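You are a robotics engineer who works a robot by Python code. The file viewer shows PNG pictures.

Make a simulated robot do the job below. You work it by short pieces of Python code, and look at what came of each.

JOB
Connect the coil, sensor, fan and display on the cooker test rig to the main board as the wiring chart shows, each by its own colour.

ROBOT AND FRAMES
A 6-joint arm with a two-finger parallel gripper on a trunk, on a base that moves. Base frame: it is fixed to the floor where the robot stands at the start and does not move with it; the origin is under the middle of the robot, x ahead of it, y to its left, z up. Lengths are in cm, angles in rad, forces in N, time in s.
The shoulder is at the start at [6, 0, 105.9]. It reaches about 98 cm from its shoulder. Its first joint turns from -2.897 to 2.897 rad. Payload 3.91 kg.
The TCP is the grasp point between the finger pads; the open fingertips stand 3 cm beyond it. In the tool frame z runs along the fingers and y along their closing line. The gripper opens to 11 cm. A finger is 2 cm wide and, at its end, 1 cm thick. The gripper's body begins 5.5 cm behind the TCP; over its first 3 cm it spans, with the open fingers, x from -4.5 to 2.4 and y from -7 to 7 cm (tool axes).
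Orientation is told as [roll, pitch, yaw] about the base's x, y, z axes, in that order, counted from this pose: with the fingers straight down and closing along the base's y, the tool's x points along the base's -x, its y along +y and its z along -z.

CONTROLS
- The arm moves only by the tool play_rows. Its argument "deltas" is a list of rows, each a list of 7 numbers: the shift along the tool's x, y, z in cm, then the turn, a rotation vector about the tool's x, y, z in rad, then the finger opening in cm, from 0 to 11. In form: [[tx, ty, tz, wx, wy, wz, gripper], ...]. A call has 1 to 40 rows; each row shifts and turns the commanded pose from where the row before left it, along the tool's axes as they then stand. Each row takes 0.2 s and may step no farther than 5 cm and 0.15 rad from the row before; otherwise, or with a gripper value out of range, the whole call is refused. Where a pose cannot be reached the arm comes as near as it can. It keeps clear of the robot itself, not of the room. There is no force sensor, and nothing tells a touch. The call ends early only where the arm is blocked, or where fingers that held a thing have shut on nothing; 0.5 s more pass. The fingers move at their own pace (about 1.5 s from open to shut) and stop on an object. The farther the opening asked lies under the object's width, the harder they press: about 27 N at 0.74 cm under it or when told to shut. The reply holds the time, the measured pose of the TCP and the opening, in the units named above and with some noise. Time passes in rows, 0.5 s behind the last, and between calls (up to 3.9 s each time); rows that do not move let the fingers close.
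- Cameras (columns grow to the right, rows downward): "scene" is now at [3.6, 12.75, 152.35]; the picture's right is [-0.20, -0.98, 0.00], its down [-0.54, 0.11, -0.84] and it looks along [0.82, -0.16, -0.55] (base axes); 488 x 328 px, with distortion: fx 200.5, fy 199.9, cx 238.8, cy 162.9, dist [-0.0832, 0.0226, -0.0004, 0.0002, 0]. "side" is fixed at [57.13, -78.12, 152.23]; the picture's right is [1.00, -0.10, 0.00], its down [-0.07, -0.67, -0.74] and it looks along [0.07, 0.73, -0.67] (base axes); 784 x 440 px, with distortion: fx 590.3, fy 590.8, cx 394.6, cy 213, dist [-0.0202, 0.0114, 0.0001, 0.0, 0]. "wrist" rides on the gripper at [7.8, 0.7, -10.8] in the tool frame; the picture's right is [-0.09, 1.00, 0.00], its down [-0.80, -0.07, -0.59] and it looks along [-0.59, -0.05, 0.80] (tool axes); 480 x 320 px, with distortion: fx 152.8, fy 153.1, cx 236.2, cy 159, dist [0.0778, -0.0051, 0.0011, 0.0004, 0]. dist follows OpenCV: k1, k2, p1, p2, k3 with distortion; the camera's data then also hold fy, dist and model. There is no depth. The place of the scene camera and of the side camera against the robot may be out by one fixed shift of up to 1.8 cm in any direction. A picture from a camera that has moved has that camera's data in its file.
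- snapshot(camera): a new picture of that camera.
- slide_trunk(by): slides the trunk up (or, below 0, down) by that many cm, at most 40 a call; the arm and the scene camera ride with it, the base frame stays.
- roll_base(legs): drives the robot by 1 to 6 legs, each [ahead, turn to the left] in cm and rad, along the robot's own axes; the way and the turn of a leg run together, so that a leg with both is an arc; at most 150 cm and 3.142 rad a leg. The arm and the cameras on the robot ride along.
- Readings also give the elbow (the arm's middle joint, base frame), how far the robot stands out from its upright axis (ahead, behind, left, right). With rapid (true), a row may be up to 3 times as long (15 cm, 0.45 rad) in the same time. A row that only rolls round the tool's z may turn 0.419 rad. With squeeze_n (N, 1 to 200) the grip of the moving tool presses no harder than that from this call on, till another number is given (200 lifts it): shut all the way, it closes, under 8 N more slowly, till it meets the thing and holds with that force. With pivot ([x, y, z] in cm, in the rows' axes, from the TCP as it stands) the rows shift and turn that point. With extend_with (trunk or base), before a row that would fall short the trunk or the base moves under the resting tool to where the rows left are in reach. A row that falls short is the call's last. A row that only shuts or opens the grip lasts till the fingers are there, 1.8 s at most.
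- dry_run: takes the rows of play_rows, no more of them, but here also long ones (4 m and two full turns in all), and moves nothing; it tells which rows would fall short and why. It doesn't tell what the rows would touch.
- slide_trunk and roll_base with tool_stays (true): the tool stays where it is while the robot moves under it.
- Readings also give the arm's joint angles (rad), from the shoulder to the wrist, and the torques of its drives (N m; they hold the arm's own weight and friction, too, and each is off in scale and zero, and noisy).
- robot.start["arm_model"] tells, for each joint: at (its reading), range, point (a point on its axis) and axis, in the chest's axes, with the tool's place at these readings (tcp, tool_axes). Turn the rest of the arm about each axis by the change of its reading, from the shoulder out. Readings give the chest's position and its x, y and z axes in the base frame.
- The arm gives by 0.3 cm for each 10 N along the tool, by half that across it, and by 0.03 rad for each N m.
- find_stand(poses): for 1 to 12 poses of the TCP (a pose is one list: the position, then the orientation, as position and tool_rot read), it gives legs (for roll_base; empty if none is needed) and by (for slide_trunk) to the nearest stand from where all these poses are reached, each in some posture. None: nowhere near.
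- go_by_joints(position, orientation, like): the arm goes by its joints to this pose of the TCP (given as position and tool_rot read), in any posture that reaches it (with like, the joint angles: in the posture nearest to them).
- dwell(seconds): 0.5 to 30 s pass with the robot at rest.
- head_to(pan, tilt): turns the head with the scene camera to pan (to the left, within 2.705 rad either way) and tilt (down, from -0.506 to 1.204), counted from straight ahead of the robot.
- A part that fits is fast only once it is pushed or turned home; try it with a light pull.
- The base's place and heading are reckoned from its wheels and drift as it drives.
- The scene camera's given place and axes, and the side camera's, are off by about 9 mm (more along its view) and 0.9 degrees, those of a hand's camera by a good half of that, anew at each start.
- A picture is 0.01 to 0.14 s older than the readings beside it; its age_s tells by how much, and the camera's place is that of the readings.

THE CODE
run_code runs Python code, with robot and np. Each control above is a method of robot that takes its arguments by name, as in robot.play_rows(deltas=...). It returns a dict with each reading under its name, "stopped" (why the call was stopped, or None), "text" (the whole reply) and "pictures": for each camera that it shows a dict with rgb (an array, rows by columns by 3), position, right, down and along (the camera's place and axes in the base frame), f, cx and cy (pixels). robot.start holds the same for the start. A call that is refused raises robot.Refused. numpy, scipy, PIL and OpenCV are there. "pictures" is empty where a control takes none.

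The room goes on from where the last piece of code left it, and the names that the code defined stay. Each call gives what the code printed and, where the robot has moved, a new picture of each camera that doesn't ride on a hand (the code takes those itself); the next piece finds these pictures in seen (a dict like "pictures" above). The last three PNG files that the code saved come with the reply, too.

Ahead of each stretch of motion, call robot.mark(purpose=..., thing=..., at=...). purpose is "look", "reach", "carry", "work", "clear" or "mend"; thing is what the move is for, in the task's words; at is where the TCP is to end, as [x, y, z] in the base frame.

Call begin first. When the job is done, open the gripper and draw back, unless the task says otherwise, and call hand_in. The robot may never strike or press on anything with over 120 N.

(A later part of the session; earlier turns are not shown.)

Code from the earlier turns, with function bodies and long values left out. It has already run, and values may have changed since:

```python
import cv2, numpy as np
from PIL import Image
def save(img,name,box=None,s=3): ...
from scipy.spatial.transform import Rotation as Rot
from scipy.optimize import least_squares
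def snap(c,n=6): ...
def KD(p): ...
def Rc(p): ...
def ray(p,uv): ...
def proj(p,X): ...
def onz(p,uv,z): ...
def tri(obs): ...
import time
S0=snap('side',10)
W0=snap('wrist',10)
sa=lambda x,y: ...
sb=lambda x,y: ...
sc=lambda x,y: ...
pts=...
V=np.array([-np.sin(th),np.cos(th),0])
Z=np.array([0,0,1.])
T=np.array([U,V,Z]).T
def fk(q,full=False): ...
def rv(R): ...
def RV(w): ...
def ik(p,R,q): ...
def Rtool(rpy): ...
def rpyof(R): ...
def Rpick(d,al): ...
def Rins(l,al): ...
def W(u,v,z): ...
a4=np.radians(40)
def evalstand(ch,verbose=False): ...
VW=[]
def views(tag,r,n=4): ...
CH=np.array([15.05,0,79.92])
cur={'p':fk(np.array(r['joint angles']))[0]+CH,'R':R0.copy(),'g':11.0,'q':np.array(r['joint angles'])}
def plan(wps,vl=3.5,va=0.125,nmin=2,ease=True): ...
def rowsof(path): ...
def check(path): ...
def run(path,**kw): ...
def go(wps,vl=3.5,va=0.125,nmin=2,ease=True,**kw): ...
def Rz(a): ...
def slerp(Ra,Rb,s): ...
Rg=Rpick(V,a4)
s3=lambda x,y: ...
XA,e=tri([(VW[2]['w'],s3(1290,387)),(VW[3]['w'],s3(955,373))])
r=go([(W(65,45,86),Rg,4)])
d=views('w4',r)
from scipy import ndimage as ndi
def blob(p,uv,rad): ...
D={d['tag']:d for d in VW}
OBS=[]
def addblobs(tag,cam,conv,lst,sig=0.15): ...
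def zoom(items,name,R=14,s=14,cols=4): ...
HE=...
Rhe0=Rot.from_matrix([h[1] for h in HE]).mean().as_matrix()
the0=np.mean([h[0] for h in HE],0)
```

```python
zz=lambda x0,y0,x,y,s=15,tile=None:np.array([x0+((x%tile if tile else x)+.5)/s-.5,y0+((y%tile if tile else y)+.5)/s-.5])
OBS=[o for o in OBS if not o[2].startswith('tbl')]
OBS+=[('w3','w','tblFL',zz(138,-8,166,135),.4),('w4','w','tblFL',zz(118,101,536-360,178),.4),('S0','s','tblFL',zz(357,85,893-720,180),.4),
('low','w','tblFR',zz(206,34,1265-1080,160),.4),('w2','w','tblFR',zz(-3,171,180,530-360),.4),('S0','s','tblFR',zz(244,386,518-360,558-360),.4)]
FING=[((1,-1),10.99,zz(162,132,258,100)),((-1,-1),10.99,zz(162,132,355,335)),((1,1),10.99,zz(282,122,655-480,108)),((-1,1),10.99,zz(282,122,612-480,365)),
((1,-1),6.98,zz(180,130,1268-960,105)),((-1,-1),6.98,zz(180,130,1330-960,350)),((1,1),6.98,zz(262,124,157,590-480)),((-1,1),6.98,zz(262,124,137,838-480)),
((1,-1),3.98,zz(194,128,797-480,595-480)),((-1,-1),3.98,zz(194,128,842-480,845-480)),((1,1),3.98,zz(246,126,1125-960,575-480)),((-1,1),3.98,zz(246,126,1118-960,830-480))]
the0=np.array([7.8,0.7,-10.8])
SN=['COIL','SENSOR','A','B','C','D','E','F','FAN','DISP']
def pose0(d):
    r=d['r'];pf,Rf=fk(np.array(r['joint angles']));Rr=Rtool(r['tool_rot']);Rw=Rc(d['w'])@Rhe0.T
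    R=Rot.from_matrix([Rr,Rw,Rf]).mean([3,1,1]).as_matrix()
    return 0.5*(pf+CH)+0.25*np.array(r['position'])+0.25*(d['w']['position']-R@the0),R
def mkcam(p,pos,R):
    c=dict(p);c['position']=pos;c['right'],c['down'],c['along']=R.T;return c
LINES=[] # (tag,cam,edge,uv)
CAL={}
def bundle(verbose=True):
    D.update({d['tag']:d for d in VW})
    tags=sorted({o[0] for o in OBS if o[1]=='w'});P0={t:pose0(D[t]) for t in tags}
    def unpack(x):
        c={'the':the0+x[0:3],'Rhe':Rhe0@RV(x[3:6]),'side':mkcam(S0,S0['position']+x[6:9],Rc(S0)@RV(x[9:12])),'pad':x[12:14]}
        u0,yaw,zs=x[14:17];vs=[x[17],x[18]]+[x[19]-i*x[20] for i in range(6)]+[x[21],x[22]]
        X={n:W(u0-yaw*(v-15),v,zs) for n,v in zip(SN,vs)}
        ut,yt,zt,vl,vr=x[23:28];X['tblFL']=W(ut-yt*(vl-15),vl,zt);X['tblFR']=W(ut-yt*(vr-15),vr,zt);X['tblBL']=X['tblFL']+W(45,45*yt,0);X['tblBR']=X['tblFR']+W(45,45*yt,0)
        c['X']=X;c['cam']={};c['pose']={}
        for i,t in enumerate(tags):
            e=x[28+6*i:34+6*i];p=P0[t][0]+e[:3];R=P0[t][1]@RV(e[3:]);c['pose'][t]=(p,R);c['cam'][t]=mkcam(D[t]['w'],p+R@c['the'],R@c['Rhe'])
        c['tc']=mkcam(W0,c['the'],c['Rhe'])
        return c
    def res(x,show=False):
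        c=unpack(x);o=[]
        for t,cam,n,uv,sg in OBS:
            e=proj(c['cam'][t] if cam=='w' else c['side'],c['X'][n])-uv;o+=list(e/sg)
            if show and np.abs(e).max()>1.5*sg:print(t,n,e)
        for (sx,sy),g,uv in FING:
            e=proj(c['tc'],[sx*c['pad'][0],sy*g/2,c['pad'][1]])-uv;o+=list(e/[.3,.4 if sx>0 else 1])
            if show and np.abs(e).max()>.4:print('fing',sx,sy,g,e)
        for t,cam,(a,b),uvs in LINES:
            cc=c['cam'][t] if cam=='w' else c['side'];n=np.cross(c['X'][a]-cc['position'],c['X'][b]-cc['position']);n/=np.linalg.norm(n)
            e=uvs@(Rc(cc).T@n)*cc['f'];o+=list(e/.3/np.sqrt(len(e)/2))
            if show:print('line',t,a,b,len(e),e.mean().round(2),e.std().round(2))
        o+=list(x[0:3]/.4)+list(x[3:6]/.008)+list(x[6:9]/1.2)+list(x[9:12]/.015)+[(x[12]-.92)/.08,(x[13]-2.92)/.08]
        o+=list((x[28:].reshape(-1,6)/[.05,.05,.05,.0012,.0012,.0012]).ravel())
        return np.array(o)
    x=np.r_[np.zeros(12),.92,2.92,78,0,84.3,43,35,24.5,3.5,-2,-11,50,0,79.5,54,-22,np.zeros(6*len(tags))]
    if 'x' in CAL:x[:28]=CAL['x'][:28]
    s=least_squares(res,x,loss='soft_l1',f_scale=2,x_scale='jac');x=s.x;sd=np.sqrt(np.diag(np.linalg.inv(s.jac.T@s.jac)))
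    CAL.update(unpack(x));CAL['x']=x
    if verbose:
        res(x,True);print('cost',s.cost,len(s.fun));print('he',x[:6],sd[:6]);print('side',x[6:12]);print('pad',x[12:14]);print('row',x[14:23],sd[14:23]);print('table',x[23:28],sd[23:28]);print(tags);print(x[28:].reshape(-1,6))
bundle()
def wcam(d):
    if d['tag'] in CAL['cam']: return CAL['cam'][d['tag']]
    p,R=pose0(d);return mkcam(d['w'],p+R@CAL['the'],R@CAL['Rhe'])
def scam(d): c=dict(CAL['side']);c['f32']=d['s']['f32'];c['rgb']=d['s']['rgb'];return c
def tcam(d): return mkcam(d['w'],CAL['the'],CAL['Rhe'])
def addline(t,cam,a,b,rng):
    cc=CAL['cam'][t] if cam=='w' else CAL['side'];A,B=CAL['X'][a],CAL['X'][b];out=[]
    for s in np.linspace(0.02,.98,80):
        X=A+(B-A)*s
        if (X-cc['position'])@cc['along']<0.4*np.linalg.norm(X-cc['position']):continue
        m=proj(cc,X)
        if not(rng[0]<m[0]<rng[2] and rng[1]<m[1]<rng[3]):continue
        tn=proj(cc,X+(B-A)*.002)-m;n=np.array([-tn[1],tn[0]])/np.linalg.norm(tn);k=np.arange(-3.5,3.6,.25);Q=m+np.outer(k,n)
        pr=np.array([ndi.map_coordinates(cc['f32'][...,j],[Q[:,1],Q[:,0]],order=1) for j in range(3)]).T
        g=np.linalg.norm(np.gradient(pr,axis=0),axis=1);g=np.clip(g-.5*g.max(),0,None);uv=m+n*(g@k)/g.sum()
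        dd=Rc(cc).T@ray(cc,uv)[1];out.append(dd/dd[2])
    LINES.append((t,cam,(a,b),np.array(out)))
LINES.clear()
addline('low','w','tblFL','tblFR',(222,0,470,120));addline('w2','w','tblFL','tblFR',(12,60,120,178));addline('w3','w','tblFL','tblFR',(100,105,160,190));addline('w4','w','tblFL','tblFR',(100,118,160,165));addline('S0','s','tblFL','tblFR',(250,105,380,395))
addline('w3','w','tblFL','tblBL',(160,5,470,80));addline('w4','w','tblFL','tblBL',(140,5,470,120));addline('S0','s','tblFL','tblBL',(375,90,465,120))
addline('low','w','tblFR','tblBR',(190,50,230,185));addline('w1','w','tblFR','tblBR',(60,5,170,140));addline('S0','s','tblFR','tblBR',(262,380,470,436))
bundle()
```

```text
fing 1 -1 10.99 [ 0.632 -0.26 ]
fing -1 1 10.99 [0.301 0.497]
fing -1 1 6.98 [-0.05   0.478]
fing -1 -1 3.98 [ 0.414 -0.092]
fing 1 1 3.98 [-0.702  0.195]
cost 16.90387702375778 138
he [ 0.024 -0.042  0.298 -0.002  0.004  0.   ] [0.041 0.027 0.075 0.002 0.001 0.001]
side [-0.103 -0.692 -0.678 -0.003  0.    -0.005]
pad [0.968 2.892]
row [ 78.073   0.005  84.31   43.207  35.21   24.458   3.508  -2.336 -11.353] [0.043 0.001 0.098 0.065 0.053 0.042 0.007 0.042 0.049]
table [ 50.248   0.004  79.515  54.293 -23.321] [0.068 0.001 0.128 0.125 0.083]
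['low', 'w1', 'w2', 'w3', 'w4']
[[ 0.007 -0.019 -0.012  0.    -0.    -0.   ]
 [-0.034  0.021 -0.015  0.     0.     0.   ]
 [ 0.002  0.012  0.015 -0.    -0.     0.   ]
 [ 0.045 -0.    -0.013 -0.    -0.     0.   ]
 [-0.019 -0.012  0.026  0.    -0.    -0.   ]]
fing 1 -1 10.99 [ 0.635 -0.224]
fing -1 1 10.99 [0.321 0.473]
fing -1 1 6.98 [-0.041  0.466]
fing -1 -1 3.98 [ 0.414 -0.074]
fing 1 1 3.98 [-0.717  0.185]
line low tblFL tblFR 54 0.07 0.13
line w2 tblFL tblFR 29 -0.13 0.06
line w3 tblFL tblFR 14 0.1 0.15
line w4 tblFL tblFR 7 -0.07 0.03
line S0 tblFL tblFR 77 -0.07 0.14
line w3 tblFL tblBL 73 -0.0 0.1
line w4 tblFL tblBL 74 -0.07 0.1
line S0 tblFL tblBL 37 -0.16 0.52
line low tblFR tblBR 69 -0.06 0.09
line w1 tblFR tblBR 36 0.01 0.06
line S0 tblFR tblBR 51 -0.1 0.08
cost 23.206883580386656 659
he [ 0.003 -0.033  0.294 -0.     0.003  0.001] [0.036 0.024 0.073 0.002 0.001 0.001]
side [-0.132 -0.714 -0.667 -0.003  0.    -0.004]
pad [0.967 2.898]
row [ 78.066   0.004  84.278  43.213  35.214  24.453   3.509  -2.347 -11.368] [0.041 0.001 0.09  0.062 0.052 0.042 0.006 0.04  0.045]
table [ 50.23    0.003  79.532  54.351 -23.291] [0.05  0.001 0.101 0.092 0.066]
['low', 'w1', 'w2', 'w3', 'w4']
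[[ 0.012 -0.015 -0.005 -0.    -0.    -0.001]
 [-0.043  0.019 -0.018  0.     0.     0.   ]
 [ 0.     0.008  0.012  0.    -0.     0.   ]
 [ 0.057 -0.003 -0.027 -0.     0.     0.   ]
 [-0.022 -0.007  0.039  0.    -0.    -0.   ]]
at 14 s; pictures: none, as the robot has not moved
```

```python
def prism(a0,a1,poly0,poly1=None):
    poly1=poly0 if poly1 is None else poly1;n=len(poly0)
    A=np.c_[np.full(n,a0),poly0];B=np.c_[np.full(n,a1),poly1]
    return [A,B]+[np.array([A[i],A[(i+1)%n],B[(i+1)%n],B[i]]) for i in range(n)]
def rect(w,h): return np.array([[w,h],[-w,h],[-w,-h],[w,-h]])/2
def circ(d,n=14): t=np.arange(n)*2*np.pi/n;return np.c_[np.cos(t),np.sin(t)]*d/2*1.015
def parts(kind,dm):
    if kind=='usb':
        Lb,Wb,Hb,Lt,Wt,Ht=dm
        return [(-Lb-1.6,-Lb-.9,prism(-Lb-1.6,-Lb-.9,circ(.4,6))),(-Lb-.9,-Lb,prism(-Lb-.9,-Lb,circ(.5,8),circ(.85,8))),(-Lb,0,prism(-Lb,0,rect(Wb,Hb))),(0,Lt,prism(0,Lt,rect(Wt,Ht)))]
    Lb,Db,Lt,Dt=dm
    return [(-Lb-1.6,-Lb-.9,prism(-Lb-1.6,-Lb-.9,circ(.4,6))),(-Lb-.9,-Lb,prism(-Lb-.9,-Lb,circ(.5,8),circ(.85,8))),(-Lb,0,prism(-Lb,0,circ(Db))),(0,Lt,prism(0,Lt,circ(Dt,8)))]
class ROI:
    def __init__(s,cam,kind,dm,o,R,sig=0.9,marg=4,amin=None,fing=None,grid=6,excl=None):
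        s.cam=cam;s.sig=sig;s.ss=3
        Pp=np.vstack([np.vstack(p[2]) for p in parts(kind,dm)[2:]])
        if amin is not None: Pp[:,0]=np.maximum(Pp[:,0],amin)
        uv=proj(cam,o+Pp@R.T);s.x0,s.y0=(uv.min(0)-marg-4).astype(int);x1,y1=(uv.max(0)+marg+5).astype(int);s.w,s.h=x1-s.x0,y1-s.y0
        m=np.zeros((s.h,s.w),np.uint8);cv2.fillConvexPoly(m,cv2.convexHull(np.round(uv-[s.x0,s.y0]).astype(np.int32)),1)
        s.m=ndi.distance_transform_edt(1-m)<=marg
        yy,xx=np.mgrid[:s.h,:s.w];H_,W_=cam['f32'].shape[:2]
        s.m&=(xx+s.x0>=0)&(xx+s.x0<W_)&(yy+s.y0>=0)&(yy+s.y0<H_)
        if excl is not None: s.m&=~excl(xx+s.x0,yy+s.y0)
        s.I=cam['f32'][(yy+s.y0)[s.m],(xx+s.x0)[s.m]];s.xy=np.c_[xx[s.m]-s.w/2,yy[s.m]-s.h/2]/10
        G=[np.exp(-((xx[s.m]-gx)**2+(yy[s.m]-gy)**2)/(2*(grid*.7)**2)) for gx in range(0,s.w+grid,grid) for gy in range(0,s.h+grid,grid)]
        G=np.array([g for g in G if g.max()>.3]).T;s.G=G/G.sum(1,keepdims=True)
        Y,X=np.mgrid[:s.h*s.ss,:s.w*s.ss];s.X=(X+.5)/s.ss-.5+s.x0;s.Y=(Y+.5)/s.ss-.5+s.y0
        s.pre=[] if fing is None else [s.cov(proj(cam,f)) for f in fing]
    def cov(s,uv):
        e=np.roll(uv,-1,0)-uv;sg=np.sign(np.sum(uv[:,0]*e[:,1]-uv[:,1]*e[:,0]));c=np.ones_like(s.X)
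        for p,d in zip(uv,e):
            L=np.hypot(*d)
            if L<1e-6:continue
            c=np.minimum(c,.5+sg*s.ss*(d[0]*(s.Y-p[1])-d[1]*(s.X-p[0]))/L)
        return np.clip(c,0,1)
    def bl(s,c): return cv2.GaussianBlur(c,(0,0),s.sig*s.ss)[1::3,1::3][s.m]
    def res(s,kind,dm,o,R):
        cl=(s.cam['position']-o)@R;L=list(s.pre);bg=np.ones_like(s.X)
        for c in L:bg=np.clip(bg-c,0,1)
        for a0,a1,fs in sorted(parts(kind,dm),key=lambda p:-max(p[0]-cl[0],cl[0]-p[1])):
            allp=np.vstack(fs[:2]);ce=allp.mean(0);uva=proj(s.cam,o+allp@R.T)
            hull=uva[cv2.convexHull(uva.astype(np.float32),returnPoints=False)[:,0]];tot=s.cov(hull);cs=[]
            for f in fs:
                n=np.cross(f[1]-f[0],f[2]-f[0]);n*=np.sign(n@(f.mean(0)-ce));v=cl-f.mean(0);cs_=n@v/np.linalg.norm(n)/np.linalg.norm(v)
                if cs_>0.0: cs.append(s.cov(proj(s.cam,o+f@R.T))*min(1,cs_/.25)**3+1e-3*cs_**4)
            sm=sum(cs);L=[l*(1-tot) for l in L]+[c/sm*tot for c in cs];bg=bg*(1-tot)
        B=np.array([s.bl(l) for l in L]).T
        A=np.c_[B,B*s.xy[:,:1],B*s.xy[:,1:],s.G*s.bl(bg)[:,None]];k=B.shape[1]
        lam=np.r_[np.full(k,.02),np.full(2*k,1.5),np.full(s.G.shape[1],.02)]
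        c0=(A**2).T@s.I/((A**2).sum(0)[:,None]+1e-9);c0[k:3*k]=0
        c=c0+np.linalg.solve(A.T@A+np.diag(lam),A.T@(s.I-A@c0))
        e=A@c-s.I;mu=e.mean(1,keepdims=True)
        return (e-0.5*mu).ravel()
def gn(f,x,step,it=8,verbose=False):
    x=np.array(x,float);step=np.array(step,float)*np.ones(len(x));r=f(x)
    for k in range(it):
        J=np.array([(f(x+np.eye(len(x))[i]*step[i])-r) for i in range(len(x))]).T
        dx=-np.linalg.solve(J.T@J+1e-6*np.eye(len(x)),J.T@r)*step;best=None
        for a in (2,1,.4):
            rn=f(x+a*dx)
            if rn@rn<r@r and (best is None or rn@rn<best[1]@best[1]):best=(a,rn)
        if best is None:break
        x=x+best[0]*dx;r=best[1]
        if np.abs(best[0]*dx/step).max()<.2:break
    return x,np.sqrt(np.mean(r**2)),np.sqrt(np.diag(np.linalg.inv(J.T@J+1e-6*np.eye(len(x)))))*step*np.sqrt(np.mean(r**2))*3
def Rflat(yaw):
    a=Rz(yaw)@V;return np.array([a,np.cross(Z,a),Z]).T
def wire(cam,kind,dm,o,R):
    out=[]
    for p in parts(kind,dm)[2:]:
        for f in (p[2] if kind=='usb' else p[2][:2]): out.append(proj(cam,o+np.vstack([f,f[:1]])@R.T))
    return out
ZT=CAL['x'][25]
c3,c4,c1,c2=[wcam(D[t]) for t in('w3','w4','w1','w2')];cs=CAL['side']
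X1,e=tri([(c3,zz(221,36,350,205)),(c4,zz(217,116,985-660,210))]);print(X1@T,e)
X2,e=tri([(c3,zz(221,36,298,495)),(c4,zz(217,116,1020-660,520))]);print(X2@T,e)
X3=onz(c1,zz(255,56,232,1035-660),X1[2]);print(X3@T)
X4=onz(c3,zz(171,57,1003-660,858-660),X1[2]);print(X4@T)
X5=onz(cs,(280+497/8-.44,240+375/8-.44),X1[2]);print(X5@T)
dm0=[2.7,1.6,1.1,1.2,1.25,.5]
items=[('gL',X1@T,0.,[c3,c4]),('gR',X3@T,np.pi,[c1,cs]),('bL',X4@T,0.,[c3,cs]),('bR',X5@T,np.pi,[c2,cs])]
x=np.r_[dm0,ZT+.55,np.ravel([[i[1][0],i[1][1],i[2]] for i in items])]
t=time.time()
for rep in range(2):
    rois=[[ROI(c,'usb',x[:6],W(x[7+3*i],x[8+3*i],x[6]),Rflat(x[9+3*i]),sig=.65 if c is cs else .9,marg=3) for c in it[3]] for i,it in enumerate(items)]
    f=lambda x:np.concatenate([ro.res('usb',x[:6],W(x[7+3*i],x[8+3*i],x[6]),Rflat(x[9+3*i]))*(.4 if ro.cam is cs else 1) for i in range(4) for ro in rois[i]])
    x,rms,sd=gn(f,x,.01,5);print(x,rms,sd,time.time()-t)
xu=x
zoom([(c,proj(c,W(x[7+3*i],x[8+3*i],x[6])-Rflat(x[9+3*i])[:,0]*.8),wire(c,'usb',x[:6],W(x[7+3*i],x[8+3*i],x[6]),Rflat(x[9+3*i]))) for i,it in enumerate(items) for c in it[3]],'a.png',R=20,s=10)
```

```text
[65.238 50.024 80.763] [0.01, 0.01]
[65.387 47.174 81.242] [0.04, 0.04]
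[66.798  0.933 80.763]
[58.812 45.925 80.763]
[57.693 -3.125 80.763]
[ 2.474  1.401  1.101  1.126  1.186 -0.663 80.384 65.218 49.927  0.038 66.843  0.974  3.19  58.905 45.844 -0.017 57.659 -3.11   3.113] 1.2333362022414975 [0.007 0.006 0.014 0.011 0.01  0.025 0.008 0.008 0.007 0.004 0.008 0.006 0.004 0.008 0.007 0.004 0.005 0.007 0.002] 13.065809726715088
[ 2.48   1.392  1.072  1.108  1.185 -0.668 80.386 65.218 49.935  0.041 66.836  0.954  3.185 58.906 45.851 -0.019 57.66  -3.12   3.114] 1.2364213671156823 [0.007 0.007 0.015 0.01  0.009 0.025 0.008 0.008 0.007 0.004 0.008 0.007 0.004 0.009 0.007 0.005 0.005 0.007 0.003] 24.43653631210327
at 14 s; pictures: a.png
```

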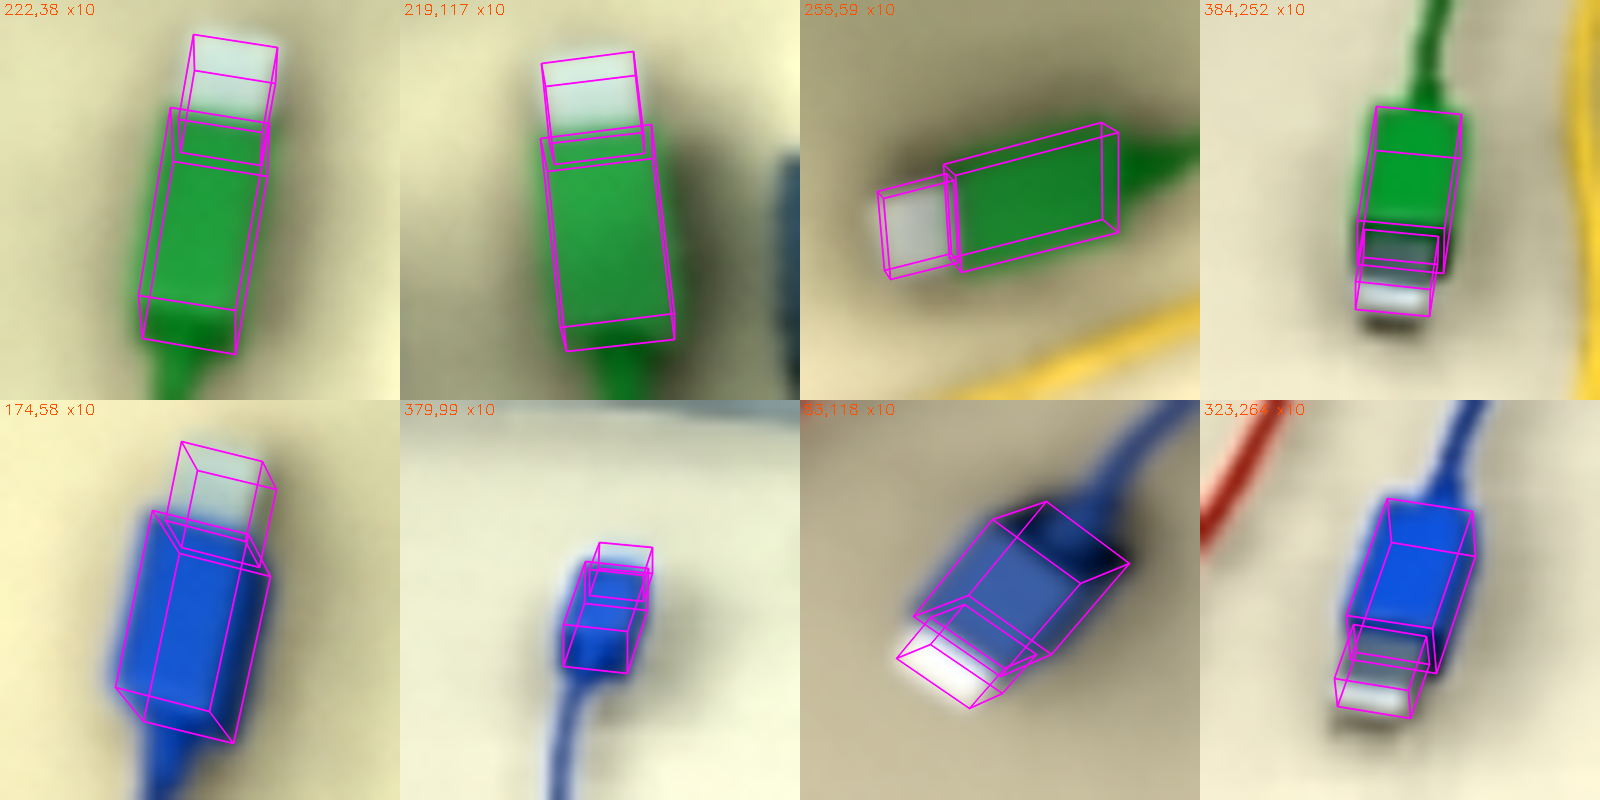

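```python
def lin(c):
    c=dict(c);c['f32']=255*(c['f32']/255)**2.2;return c
cl=wcam(D['low'])
# cord heights
def cordpts(cam,col):
    a=cam['f32']+5;a=a/a.sum(2,keepdims=True)
    return {'g':a[...,1]-a[...,0],'b':a[...,2]-a[...,0]+.05,'r':a[...,0]-a[...,1],'y':a[...,0]-a[...,2]-.05}[col]
def cord_u(cam,col,v,u0,z):
    us=np.arange(u0-3,u0+3,.03);uv=proj(cam,[W(u,v,z) for u in us]);g=ndi.map_coordinates(cordpts(cam,col),[uv[:,1],uv[:,0]],order=1)
    if g.max()<.08:return np.nan
    g=np.clip(g-.5*g.max(),0,None);return g@us/g.sum()
for col,u0,ca,cb,vs in [('r',53.5,c2,cl,range(-8,26,4)),('b',58,c2,cl,range(6,28,4)),('r',53.5,cs,cl,range(-8,26,4)),('b',58,c3,cl,(38,40)),('g',65.5,c2,cl,(20,24,28))]:
    o=[]
    for v in vs:
        e=[cord_u(ca,col,v,u0,z)-cord_u(cb,col,v,u0,z) for z in(79.5,80.5)];o.append(79.5+e[0]/(e[0]-e[1]))
    print(col,np.array(o))
for name,tf in(('lin',lin),):
  for sg in (.8,1.0):
    x=xu.copy();x[5]=.6
    rois=[[(ROI(tf(c),'usb',x[:6],W(x[7+3*i],x[8+3*i],x[6]),Rflat(x[9+3*i]),sig=.65 if c is cs else sg,marg=3),.3 if c is cs else 1) for c in it[3]] for i,it in enumerate(items)]
    f=lambda x:np.concatenate([ro.res('usb',x[:6],W(x[7+3*i],x[8+3*i],x[6]),Rflat(x[9+3*i]))*w for i in range(4) for ro,w in rois[i]])
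    x,rms,sd=gn(f,x,.01,5);print(name,sg,x,rms)
ritems=[('yL',onz(c2,s3(968,88),80.4)@T,0.,[c2,cs,cl]),('yR',onz(c1,s3(503,352),80.4)@T,np.pi,[c1,cs]),('rL',onz(c3,s3(427,476),80.4)@T,0.,[c3,cs,cl]),('rR',onz(cl,s3(737,234),80.4)@T,np.pi,[cl,cs,c2])]
x=np.r_[2.6,1.35,1.,.4,80.4,np.ravel([[i[1][0],i[1][1],i[2]] for i in ritems])]
for rep in range(2):
    rois=[[(ROI(lin(c),'rnd',x[:4],W(x[5+3*i],x[6+3*i],x[4]),Rflat(x[7+3*i]),sig=.65 if c is cs else .9,marg=3),.4 if c is cs else 1) for c in it[3]] for i,it in enumerate(ritems)]
    f=lambda x:np.concatenate([ro.res('rnd',x[:4],W(x[5+3*i],x[6+3*i],x[4]),Rflat(x[7+3*i]))*w for i in range(4) for ro,w in rois[i]])
    x,rms,sd=gn(f,x,.01,4);print(x,rms)
xr=x
zoom([(c,proj(c,W(x[5+3*i],x[6+3*i],x[4])-Rflat(x[7+3*i])[:,0]*.8),wire(c,'rnd',x[:4],W(x[5+3*i],x[6+3*i],x[4]),Rflat(x[7+3*i]))) for i,it in enumerate(ritems) for c in it[3]],'a.png',R=20,s=10)
```

```text
r [79.923 79.945 79.953 79.923 79.996 79.882 79.94     nan    nan]
b [   nan    nan    nan    nan 79.955    nan]
r [80.018 79.944 79.901 79.906 79.994 79.972 79.986 79.878 79.968]
b [nan nan]
g [nan nan nan]
lin 0.8 [ 2.468  1.406  1.113  1.12   1.153  0.571 80.435 65.209 49.945  0.04  66.844  0.945  3.191 58.898 45.841 -0.017 57.649 -3.119  3.113] 1.1032951599532437
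lin 1.0 [ 2.487  1.437  1.167  1.099  1.176  0.615 80.406 65.212 49.956  0.037 66.835  0.942  3.186 58.894 45.852 -0.021 57.648 -3.132  3.115] 0.9496631539548855
[  2.554   1.306   0.926   0.291  80.324  69.959  31.081   0.008  69.873 -17.969   3.143  53.797  31.877   0.029  54.434 -17.161   3.16 ] 1.2955511090716587
[  2.553   1.307   0.915   0.297  80.32   69.972  31.079  -0.005  69.877 -17.967   3.145  53.795  31.879   0.028  54.417 -17.162   3.152] 1.3199482724083234
at 14 s; pictures: a.png
```

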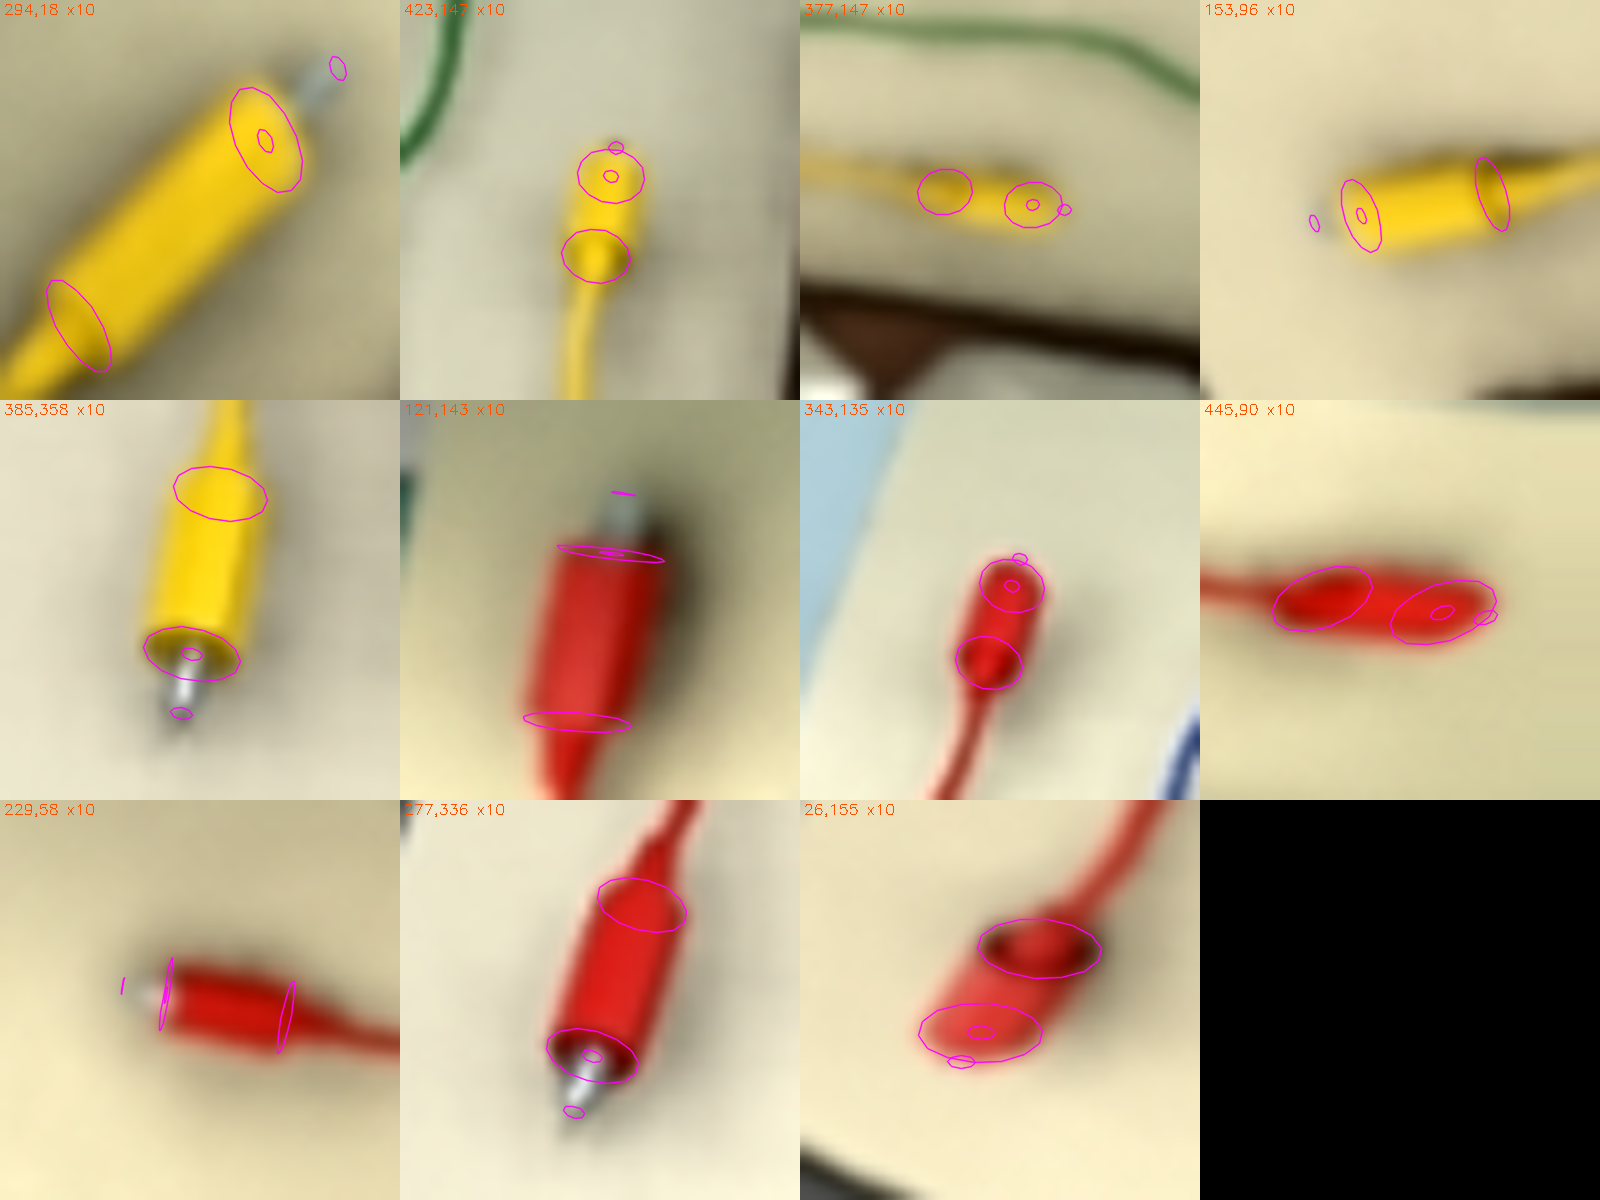

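```python
ZT=79.72;ZP=80.37
DU=[2.5,1.44,1.17,1.1,1.18,.6];DR=[2.55,1.31,.95,.35]
PL={'gL':(65.212,49.95,0.04),'gR':(66.835,.942,3.186),'bL':(58.894,45.852,-.02),'bR':(57.648,-3.13,3.115),'yL':(69.965,31.08,0.),'yR':(69.875,-17.97,3.144),'rL':(53.795,31.88,.028),'rR':(54.42,-17.16,3.155)}
def grasp_pose(pl,al,back=1.7,h=0.15):
    dd=Rz(pl[2])@V;R=Rpick(dd,al);c=W(pl[0],pl[1],ZT+h)-back*dd
    return c-R@np.array([-1,0,3.]),R
for d_ in VW[2:]: print(d_['tag'],(CAL['pose'][d_['tag']][0]-d_['r']['cmd'][0])@T)
pg,Rg=grasp_pose(PL['gL'],a4);print(pg@T)
robot.mark(purpose='reach',thing='green lead, left plug',at=list(pg))
r=go([(pg+Z*.04,Rg,3.0)],vl=2);d=views('gL0',r)
p_,R_=pose0(d);print('corner',(p_+R_@[-1,0,3])@T)
c=wcam(d);o=W(*PL['gL'][:2],ZP);Rp=Rflat(PL['gL'][2])
ro=ROI(lin(c),'usb',DU,o,Rp,sig=1.0,marg=3)
x,rms,sd=gn(lambda x:ro.res('usb',DU,W(*x[:3]),Rflat(x[3])),[*PL['gL'][:2],ZP,PL['gL'][2]],.01);print(x,rms,sd)
zoom([(c,(238,138),wire(c,'usb',DU,o,Rp))],'a.png',R=32,s=14)
```

```text
w1 [-0.105  0.074 -0.056]
w2 [-0.021  0.002 -0.012]
w3 [ 0.078  0.046 -0.094]
w4 [-0.001 -0.053 -0.048]
[65.346 46.597 82.564]
rows 4 chk (0.78, 0.85, 0.03) t 14.9 stopped None open 3.16 cmd uvz [65.346 46.597 82.604] 
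  read-cmd [0.161 0.111 0.136] fk-cmd [ 0.077 -0.042  0.026] rot [-0.002  0.001 -0.001] fkrot [-0.003  0.    -0.001] 
  chest [15.03, -0.01, 79.96] [-22.4, 38.6] tq [1.22, -17.93, 0.8, -7.54, 0.06, 0.13, -0.1]
corner [65.362 48.246 79.96 ]
[65.253 49.897 80.668  0.023] 0.44939250864593183 [0.007 0.03  0.067 0.004]
at 15 s; pictures: scene, side, a.png
```

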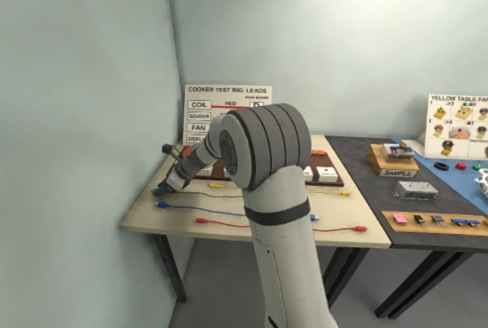

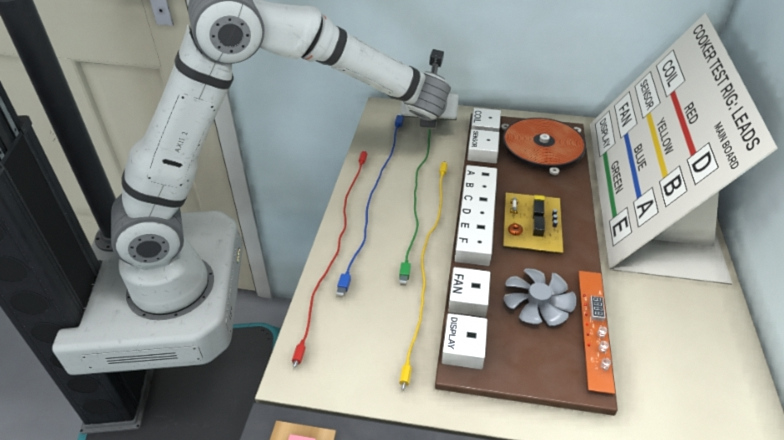

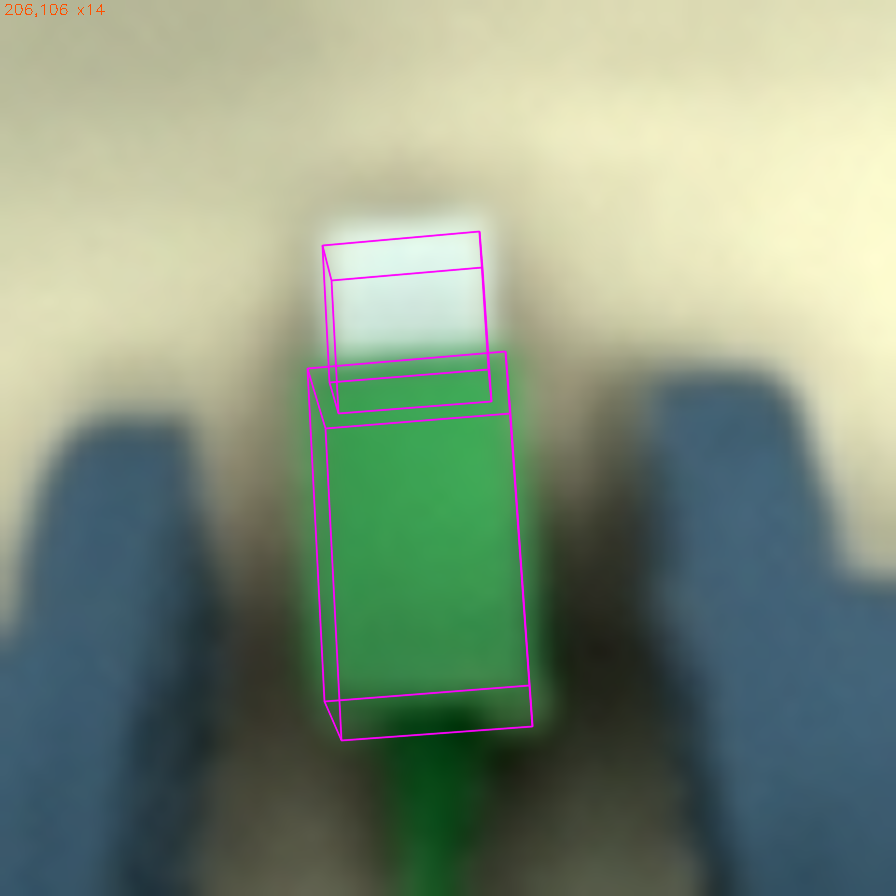

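```python
def grip(g,**kw): return run([(cur['p'],cur['R'],g)],**kw)
r=grip(0);d=views('gL1',r)
def fingpolys(g):
    out=[]
    for s in(1,-1):
        y0=s*g/2;y1=s*(g/2+.95);out.append(np.array([[1,y0,2.92],[1,y1,2.92],[1,y1,-1],[1,y0,-1]]))
    return out
def Rhand(al,yaw=0,roll=0):
    a=np.array([np.sin(al),0,np.cos(al)]);n=np.array([np.cos(al),0,-np.sin(al)]);return np.array([a,np.cross(n,a),n]).T@RV([roll,0,yaw])
p_,R_=pose0(d);oh=R_.T@(W(*PL['gL'][:2],ZP)-p_);print(oh);oh[1]=0
c=tcam(d)
ro=ROI(lin(c),'usb',DU,oh,Rhand(a4),sig=1.0,marg=3,fing=fingpolys(r['opening']))
Rh=Rhand(a4)
x,rms,sd=gn(lambda x:ro.res('usb',[x[3],x[4],1.17,x[5],x[6],.6],oh+Rh@[x[0],x[1],0],Rhand(a4,x[2])),[0,0,0,2.5,1.44,1.1,1.18],.01);print(x,rms,sd)
zoom([(c,(238,138),wire(c,'usb',DU,oh,Rh)),(c,(238,138))],'a.png',R=28,s=14)
```

```text
rows 1 chk (0.79, 0.85, 0.01) t 15.7 stopped None open 1.47 cmd uvz [65.346 46.597 82.604] 
  read-cmd [0.179 0.085 0.136] fk-cmd [ 0.037 -0.034 -0.007] rot [-0.002  0.001 -0.001] fkrot [-0.001  0.002 -0.002] 
  chest [15.04, -0.01, 79.95] [-22.4, 38.6] tq [-0.23, -18.63, 0.73, -7.94, 0.33, 0.26, -0.06]
[ 0.431 -0.073  4.038]
[ 0.105 -0.007  0.002  2.58   0.948  1.124  1.2  ] 0.4682573300445786 [0.005 0.007 0.006 0.058 0.029 0.01  0.013]
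at 16 s; pictures: scene, side, a.png
```

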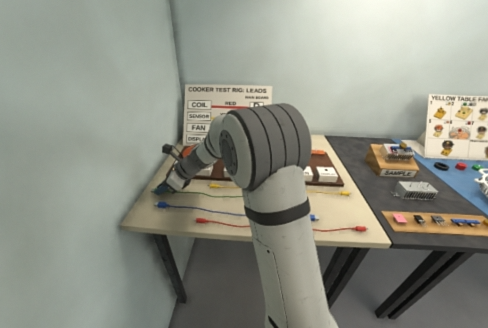

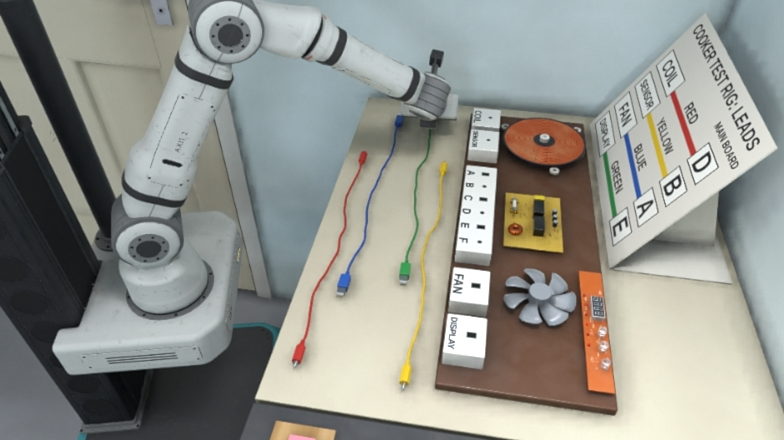

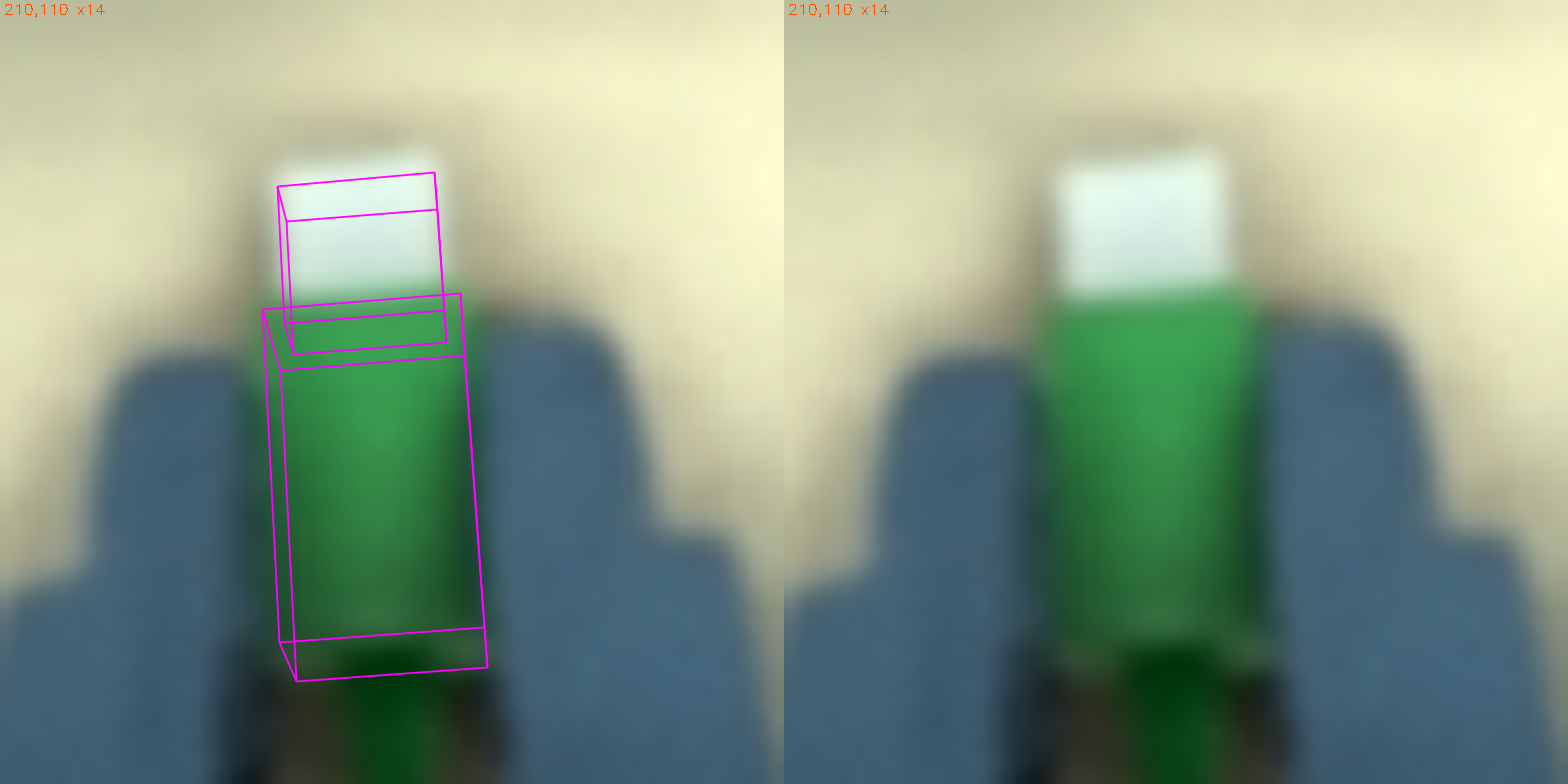

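```python
DU=[2.58,1.5,1.2,1.12,1.2,.6]
HAND={'o':oh+Rh[:,0]*.1,'R':Rhand(a4)}
def Rplug_down(l): return np.array([-Z,np.cross(l,-Z),l]).T
def tool_for(sock,l,gap,Lt,off=np.zeros(3)):
    R=Rplug_down(Rz(CAL['x'][15])@l)@HAND['R'].T
    return CAL['X'][sock]+off+Z*(gap+Lt)-R@HAND['o'],R
def via(o,R,g=0): return (o-R@HAND['o'],R,g)
ph,Ri=tool_for('E',V,0.9,DU[3]);Ra=cur['R']
robot.mark(purpose='carry',thing='green lead to main board socket E',at=list(ph))
path=plan([via(W(65.6,48,85),slerp(Ra,Ri,.06)),via(W(72,33,90.5),slerp(Ra,Ri,.5)),via(W(77.6,13,89.5),slerp(Ra,Ri,.96)),(ph,Ri,0)])
r=run(path);d=views('E0',r)
def show(d,sock,kind,dm,name='a.png'):
    p_,R_=pose0(d);o=p_+R_@HAND['o'];Rp=R_@HAND['R'];X=CAL['X'][sock]
    hole=np.array([X+T@[a,b,0] for a,b in np.vstack([rect(1.3,.7),rect(1.3,.7)[:1]])]) if kind=='usb' else X
    c=wcam(d);s=scam(d)
    zoom([(c,(237,126),wire(c,kind,dm,o,Rp)+[proj(c,hole)]),(s,proj(s,o),wire(s,kind,dm,o,Rp)+[proj(s,hole)]),(c,(237,126)),(s,proj(s,o))],name,R=26,s=13,cols=2)
show(d,'E','usb',DU);save(d['w']['rgb'],'b.png',(0,0,480,220),3)
```

```text
rows 16 chk (0.36, 0.86, 0.19) t 19.4 stopped None open 1.47 cmd uvz [78.076 12.681 89.769] 
  read-cmd [ 0.126  0.053 -0.009] fk-cmd [-0.072  0.049 -0.056] rot [ 0.001 -0.003 -0.002] fkrot [ 0.002 -0.004 -0.001] 
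  chest [15.04, -0.01, 79.95] [-22.4, 38.6] tq [0.46, -21.58, 0.27, -8.64, -0.69, 0.23, -0.21]
at 20 s; pictures: scene, side, a.png, b.png
```

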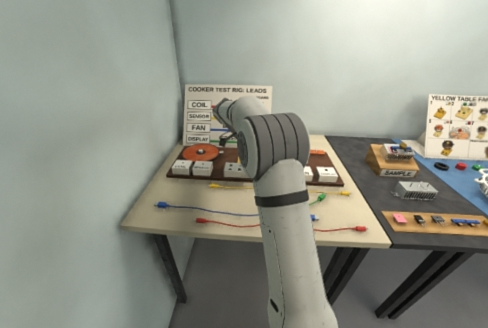

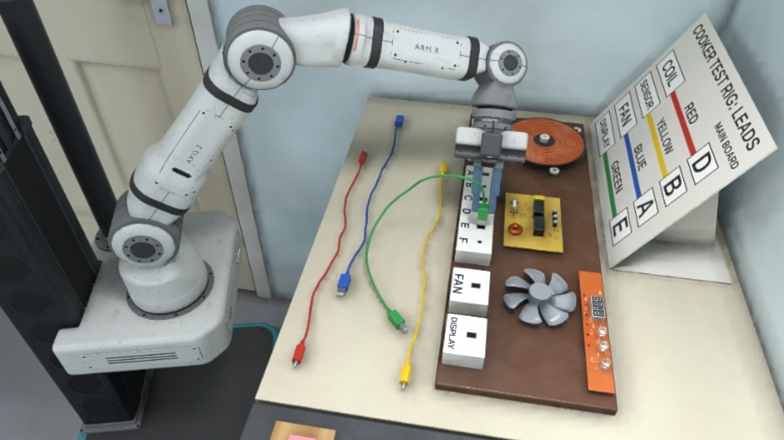

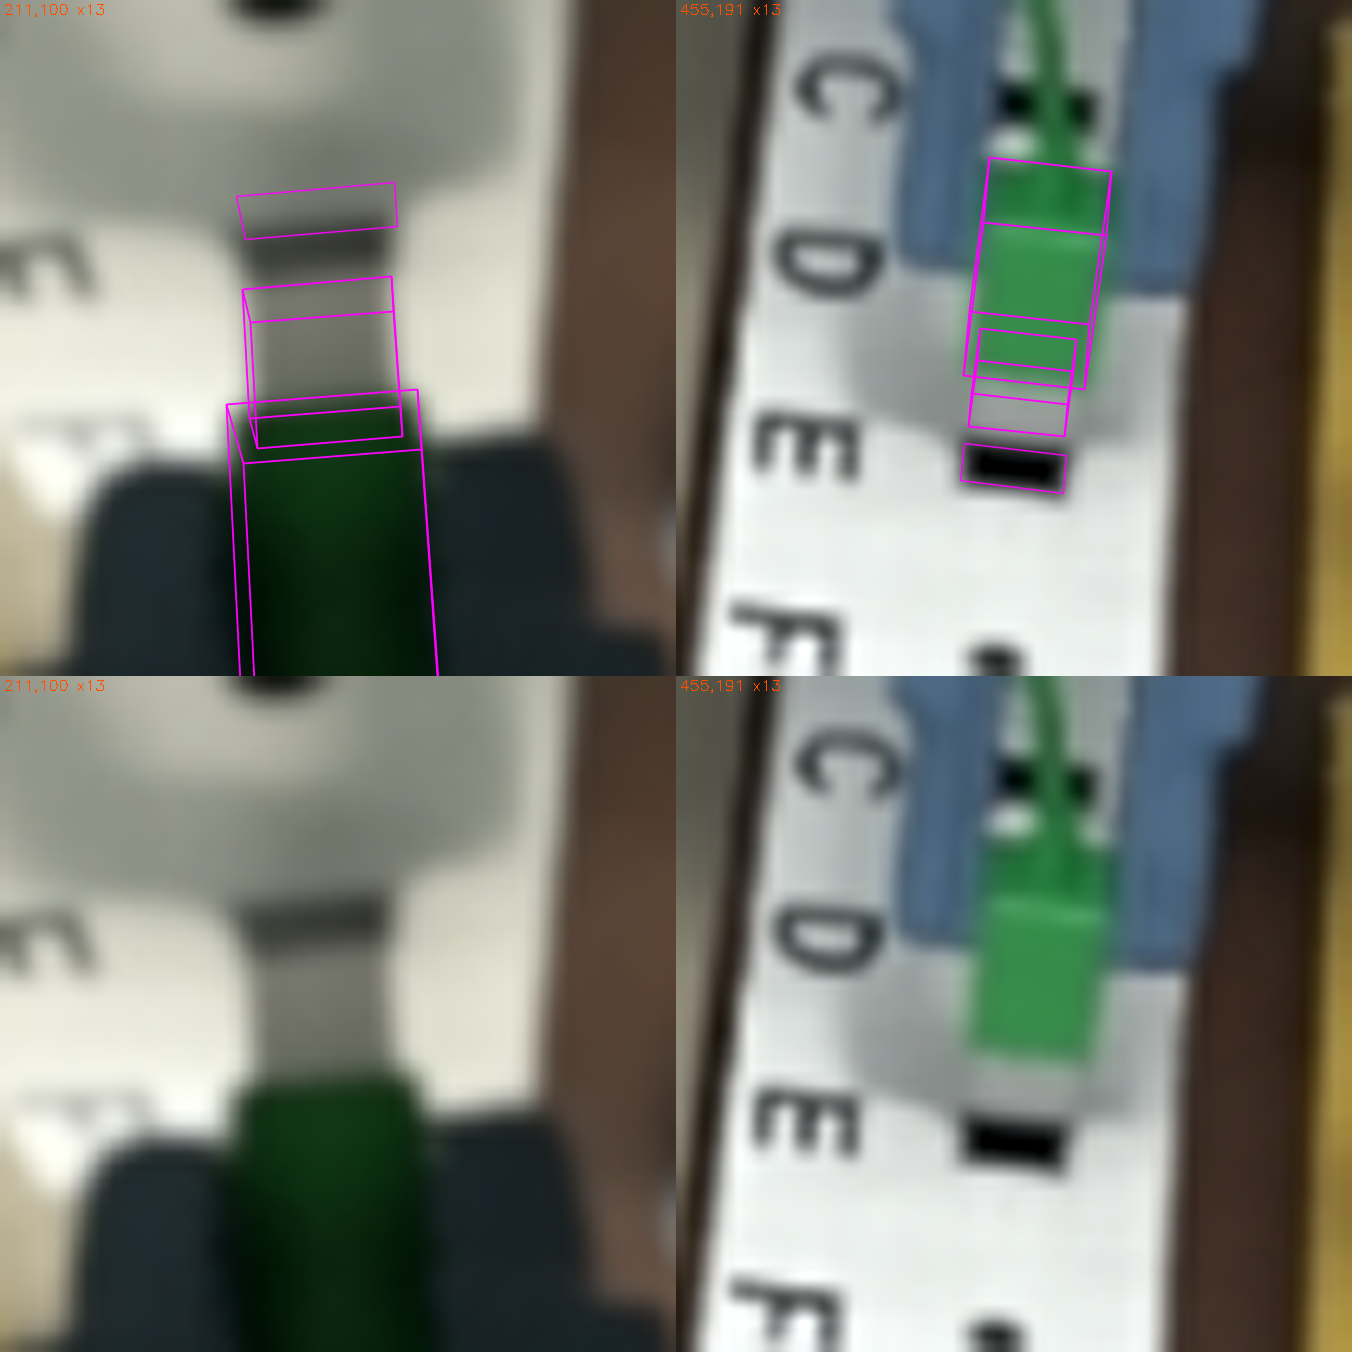

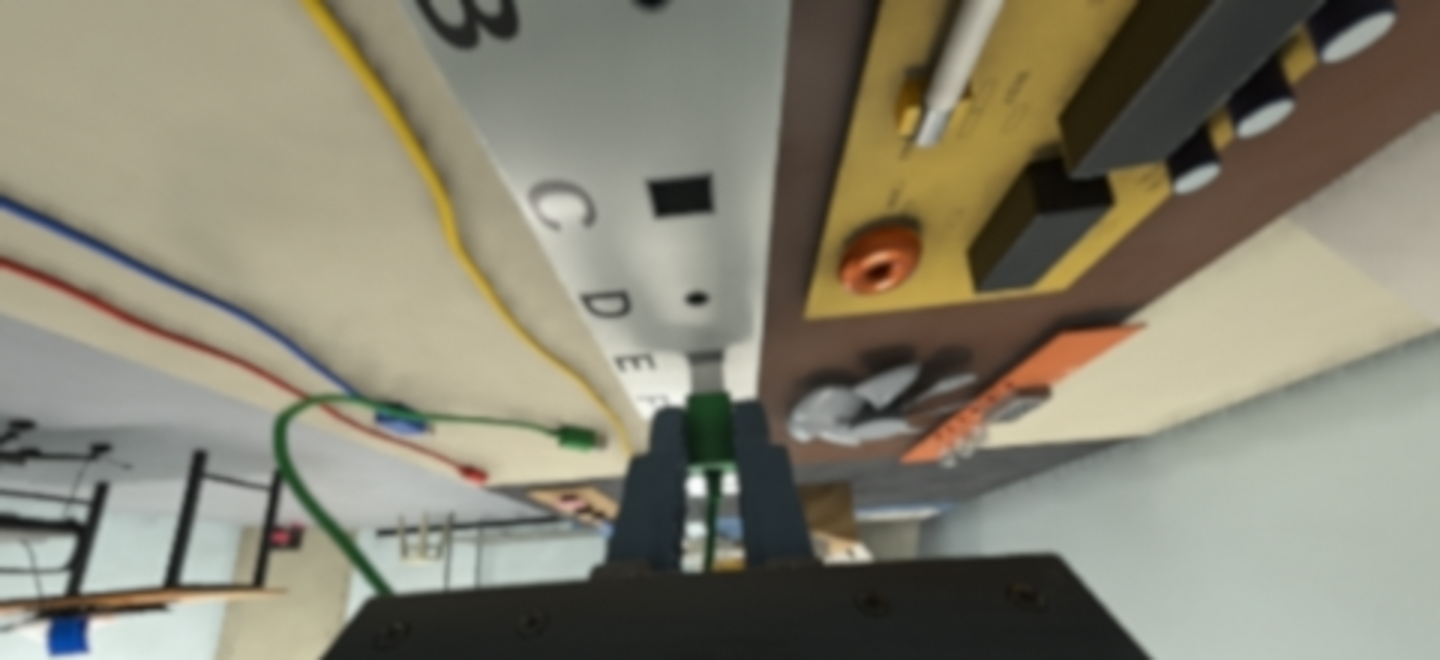

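```python
def pose0(d):
    r=d['r'];pf,Rf=fk(np.array(r['joint angles']));Rr=Rtool(r['tool_rot']);Rw=Rc(d['w'])@Rhe0.T
    R=Rot.from_matrix([Rr,Rw,Rf]).mean([2,1,2]).as_matrix()
    return 0.7*(pf+CH)+0.12*np.array(r['position'])+0.18*(d['w']['position']-R@the0),R
D.update({d['tag']:d for d in VW})
addblobs('E0','w',s3,{'C':(682,195,16),'D':(697,298,6.5)},.2)
for n in 'BCDE':print(n,proj(wcam(d),CAL['X'][n]))
bundle()
show(d,'E','usb',DU)
c=wcam(d)
zoom([(c,(227,65),[proj(c,[CAL['X']['C']+T@[a,b,0] for a,b in np.vstack([rect(1.3,.8),rect(1.3,.8)[:1]])])]),(c,(216,4),[proj(c,[CAL['X']['B']+T@[a,b,0] for a,b in circ(.6)])])],'b.png',R=18,s=16)
```

```text
E0 C [226.98   64.764] [-0.02   0.098]
E0 D [232.184  99.05 ] [0.184 0.05 ]
B [215.132 -24.999]
C [226.878  57.945]
D [232.132  94.75 ]
E [235.154 115.786]
fing 1 -1 10.99 [ 0.823 -0.2  ]
fing -1 -1 10.99 [0.133 0.428]
fing -1 1 10.99 [0.175 0.595]
fing 1 1 6.98 [-0.446 -0.114]
fing -1 1 6.98 [-0.118  0.582]
fing -1 -1 3.98 [0.513 0.03 ]
fing 1 1 3.98 [-0.749  0.218]
line low tblFL tblFR 54 0.08 0.13
line w2 tblFL tblFR 29 -0.14 0.07
line w3 tblFL tblFR 14 0.07 0.16
line w4 tblFL tblFR 7 -0.08 0.03
line S0 tblFL tblFR 77 -0.04 0.14
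line w3 tblFL tblBL 73 -0.02 0.12
line w4 tblFL tblBL 74 -0.08 0.09
line S0 tblFL tblBL 37 -0.18 0.5
line low tblFR tblBR 69 -0.04 0.09
line w1 tblFR tblBR 36 0.0 0.07
line S0 tblFR tblBR 51 -0.14 0.11
cost 29.78148226553055 669
he [ 0.049 -0.03   0.101 -0.001  0.003  0.001] [0.035 0.024 0.067 0.002 0.001 0.001]
side [-0.207 -0.576 -0.441 -0.004  0.001 -0.005]
pad [0.976 2.733]
row [ 78.026   0.004  84.534  43.08   35.111  24.383   3.502  -2.36  -11.365] [0.032 0.001 0.073 0.056 0.046 0.037 0.006 0.039 0.044]
table [ 50.245   0.003  79.768  54.186 -23.276] [0.049 0.001 0.09  0.086 0.062]
['E0', 'low', 'w1', 'w2', 'w3', 'w4']
[[ 0.011  0.059 -0.097  0.     0.     0.   ]
 [ 0.024 -0.005 -0.006 -0.    -0.    -0.001]
 [-0.036  0.012 -0.011  0.     0.    -0.   ]
 [-0.04  -0.029  0.023  0.    -0.     0.   ]
 [ 0.035 -0.01  -0.002  0.     0.     0.   ]
 [ 0.003 -0.019  0.09   0.    -0.     0.   ]]
at 20 s; pictures: a.png, b.png
```

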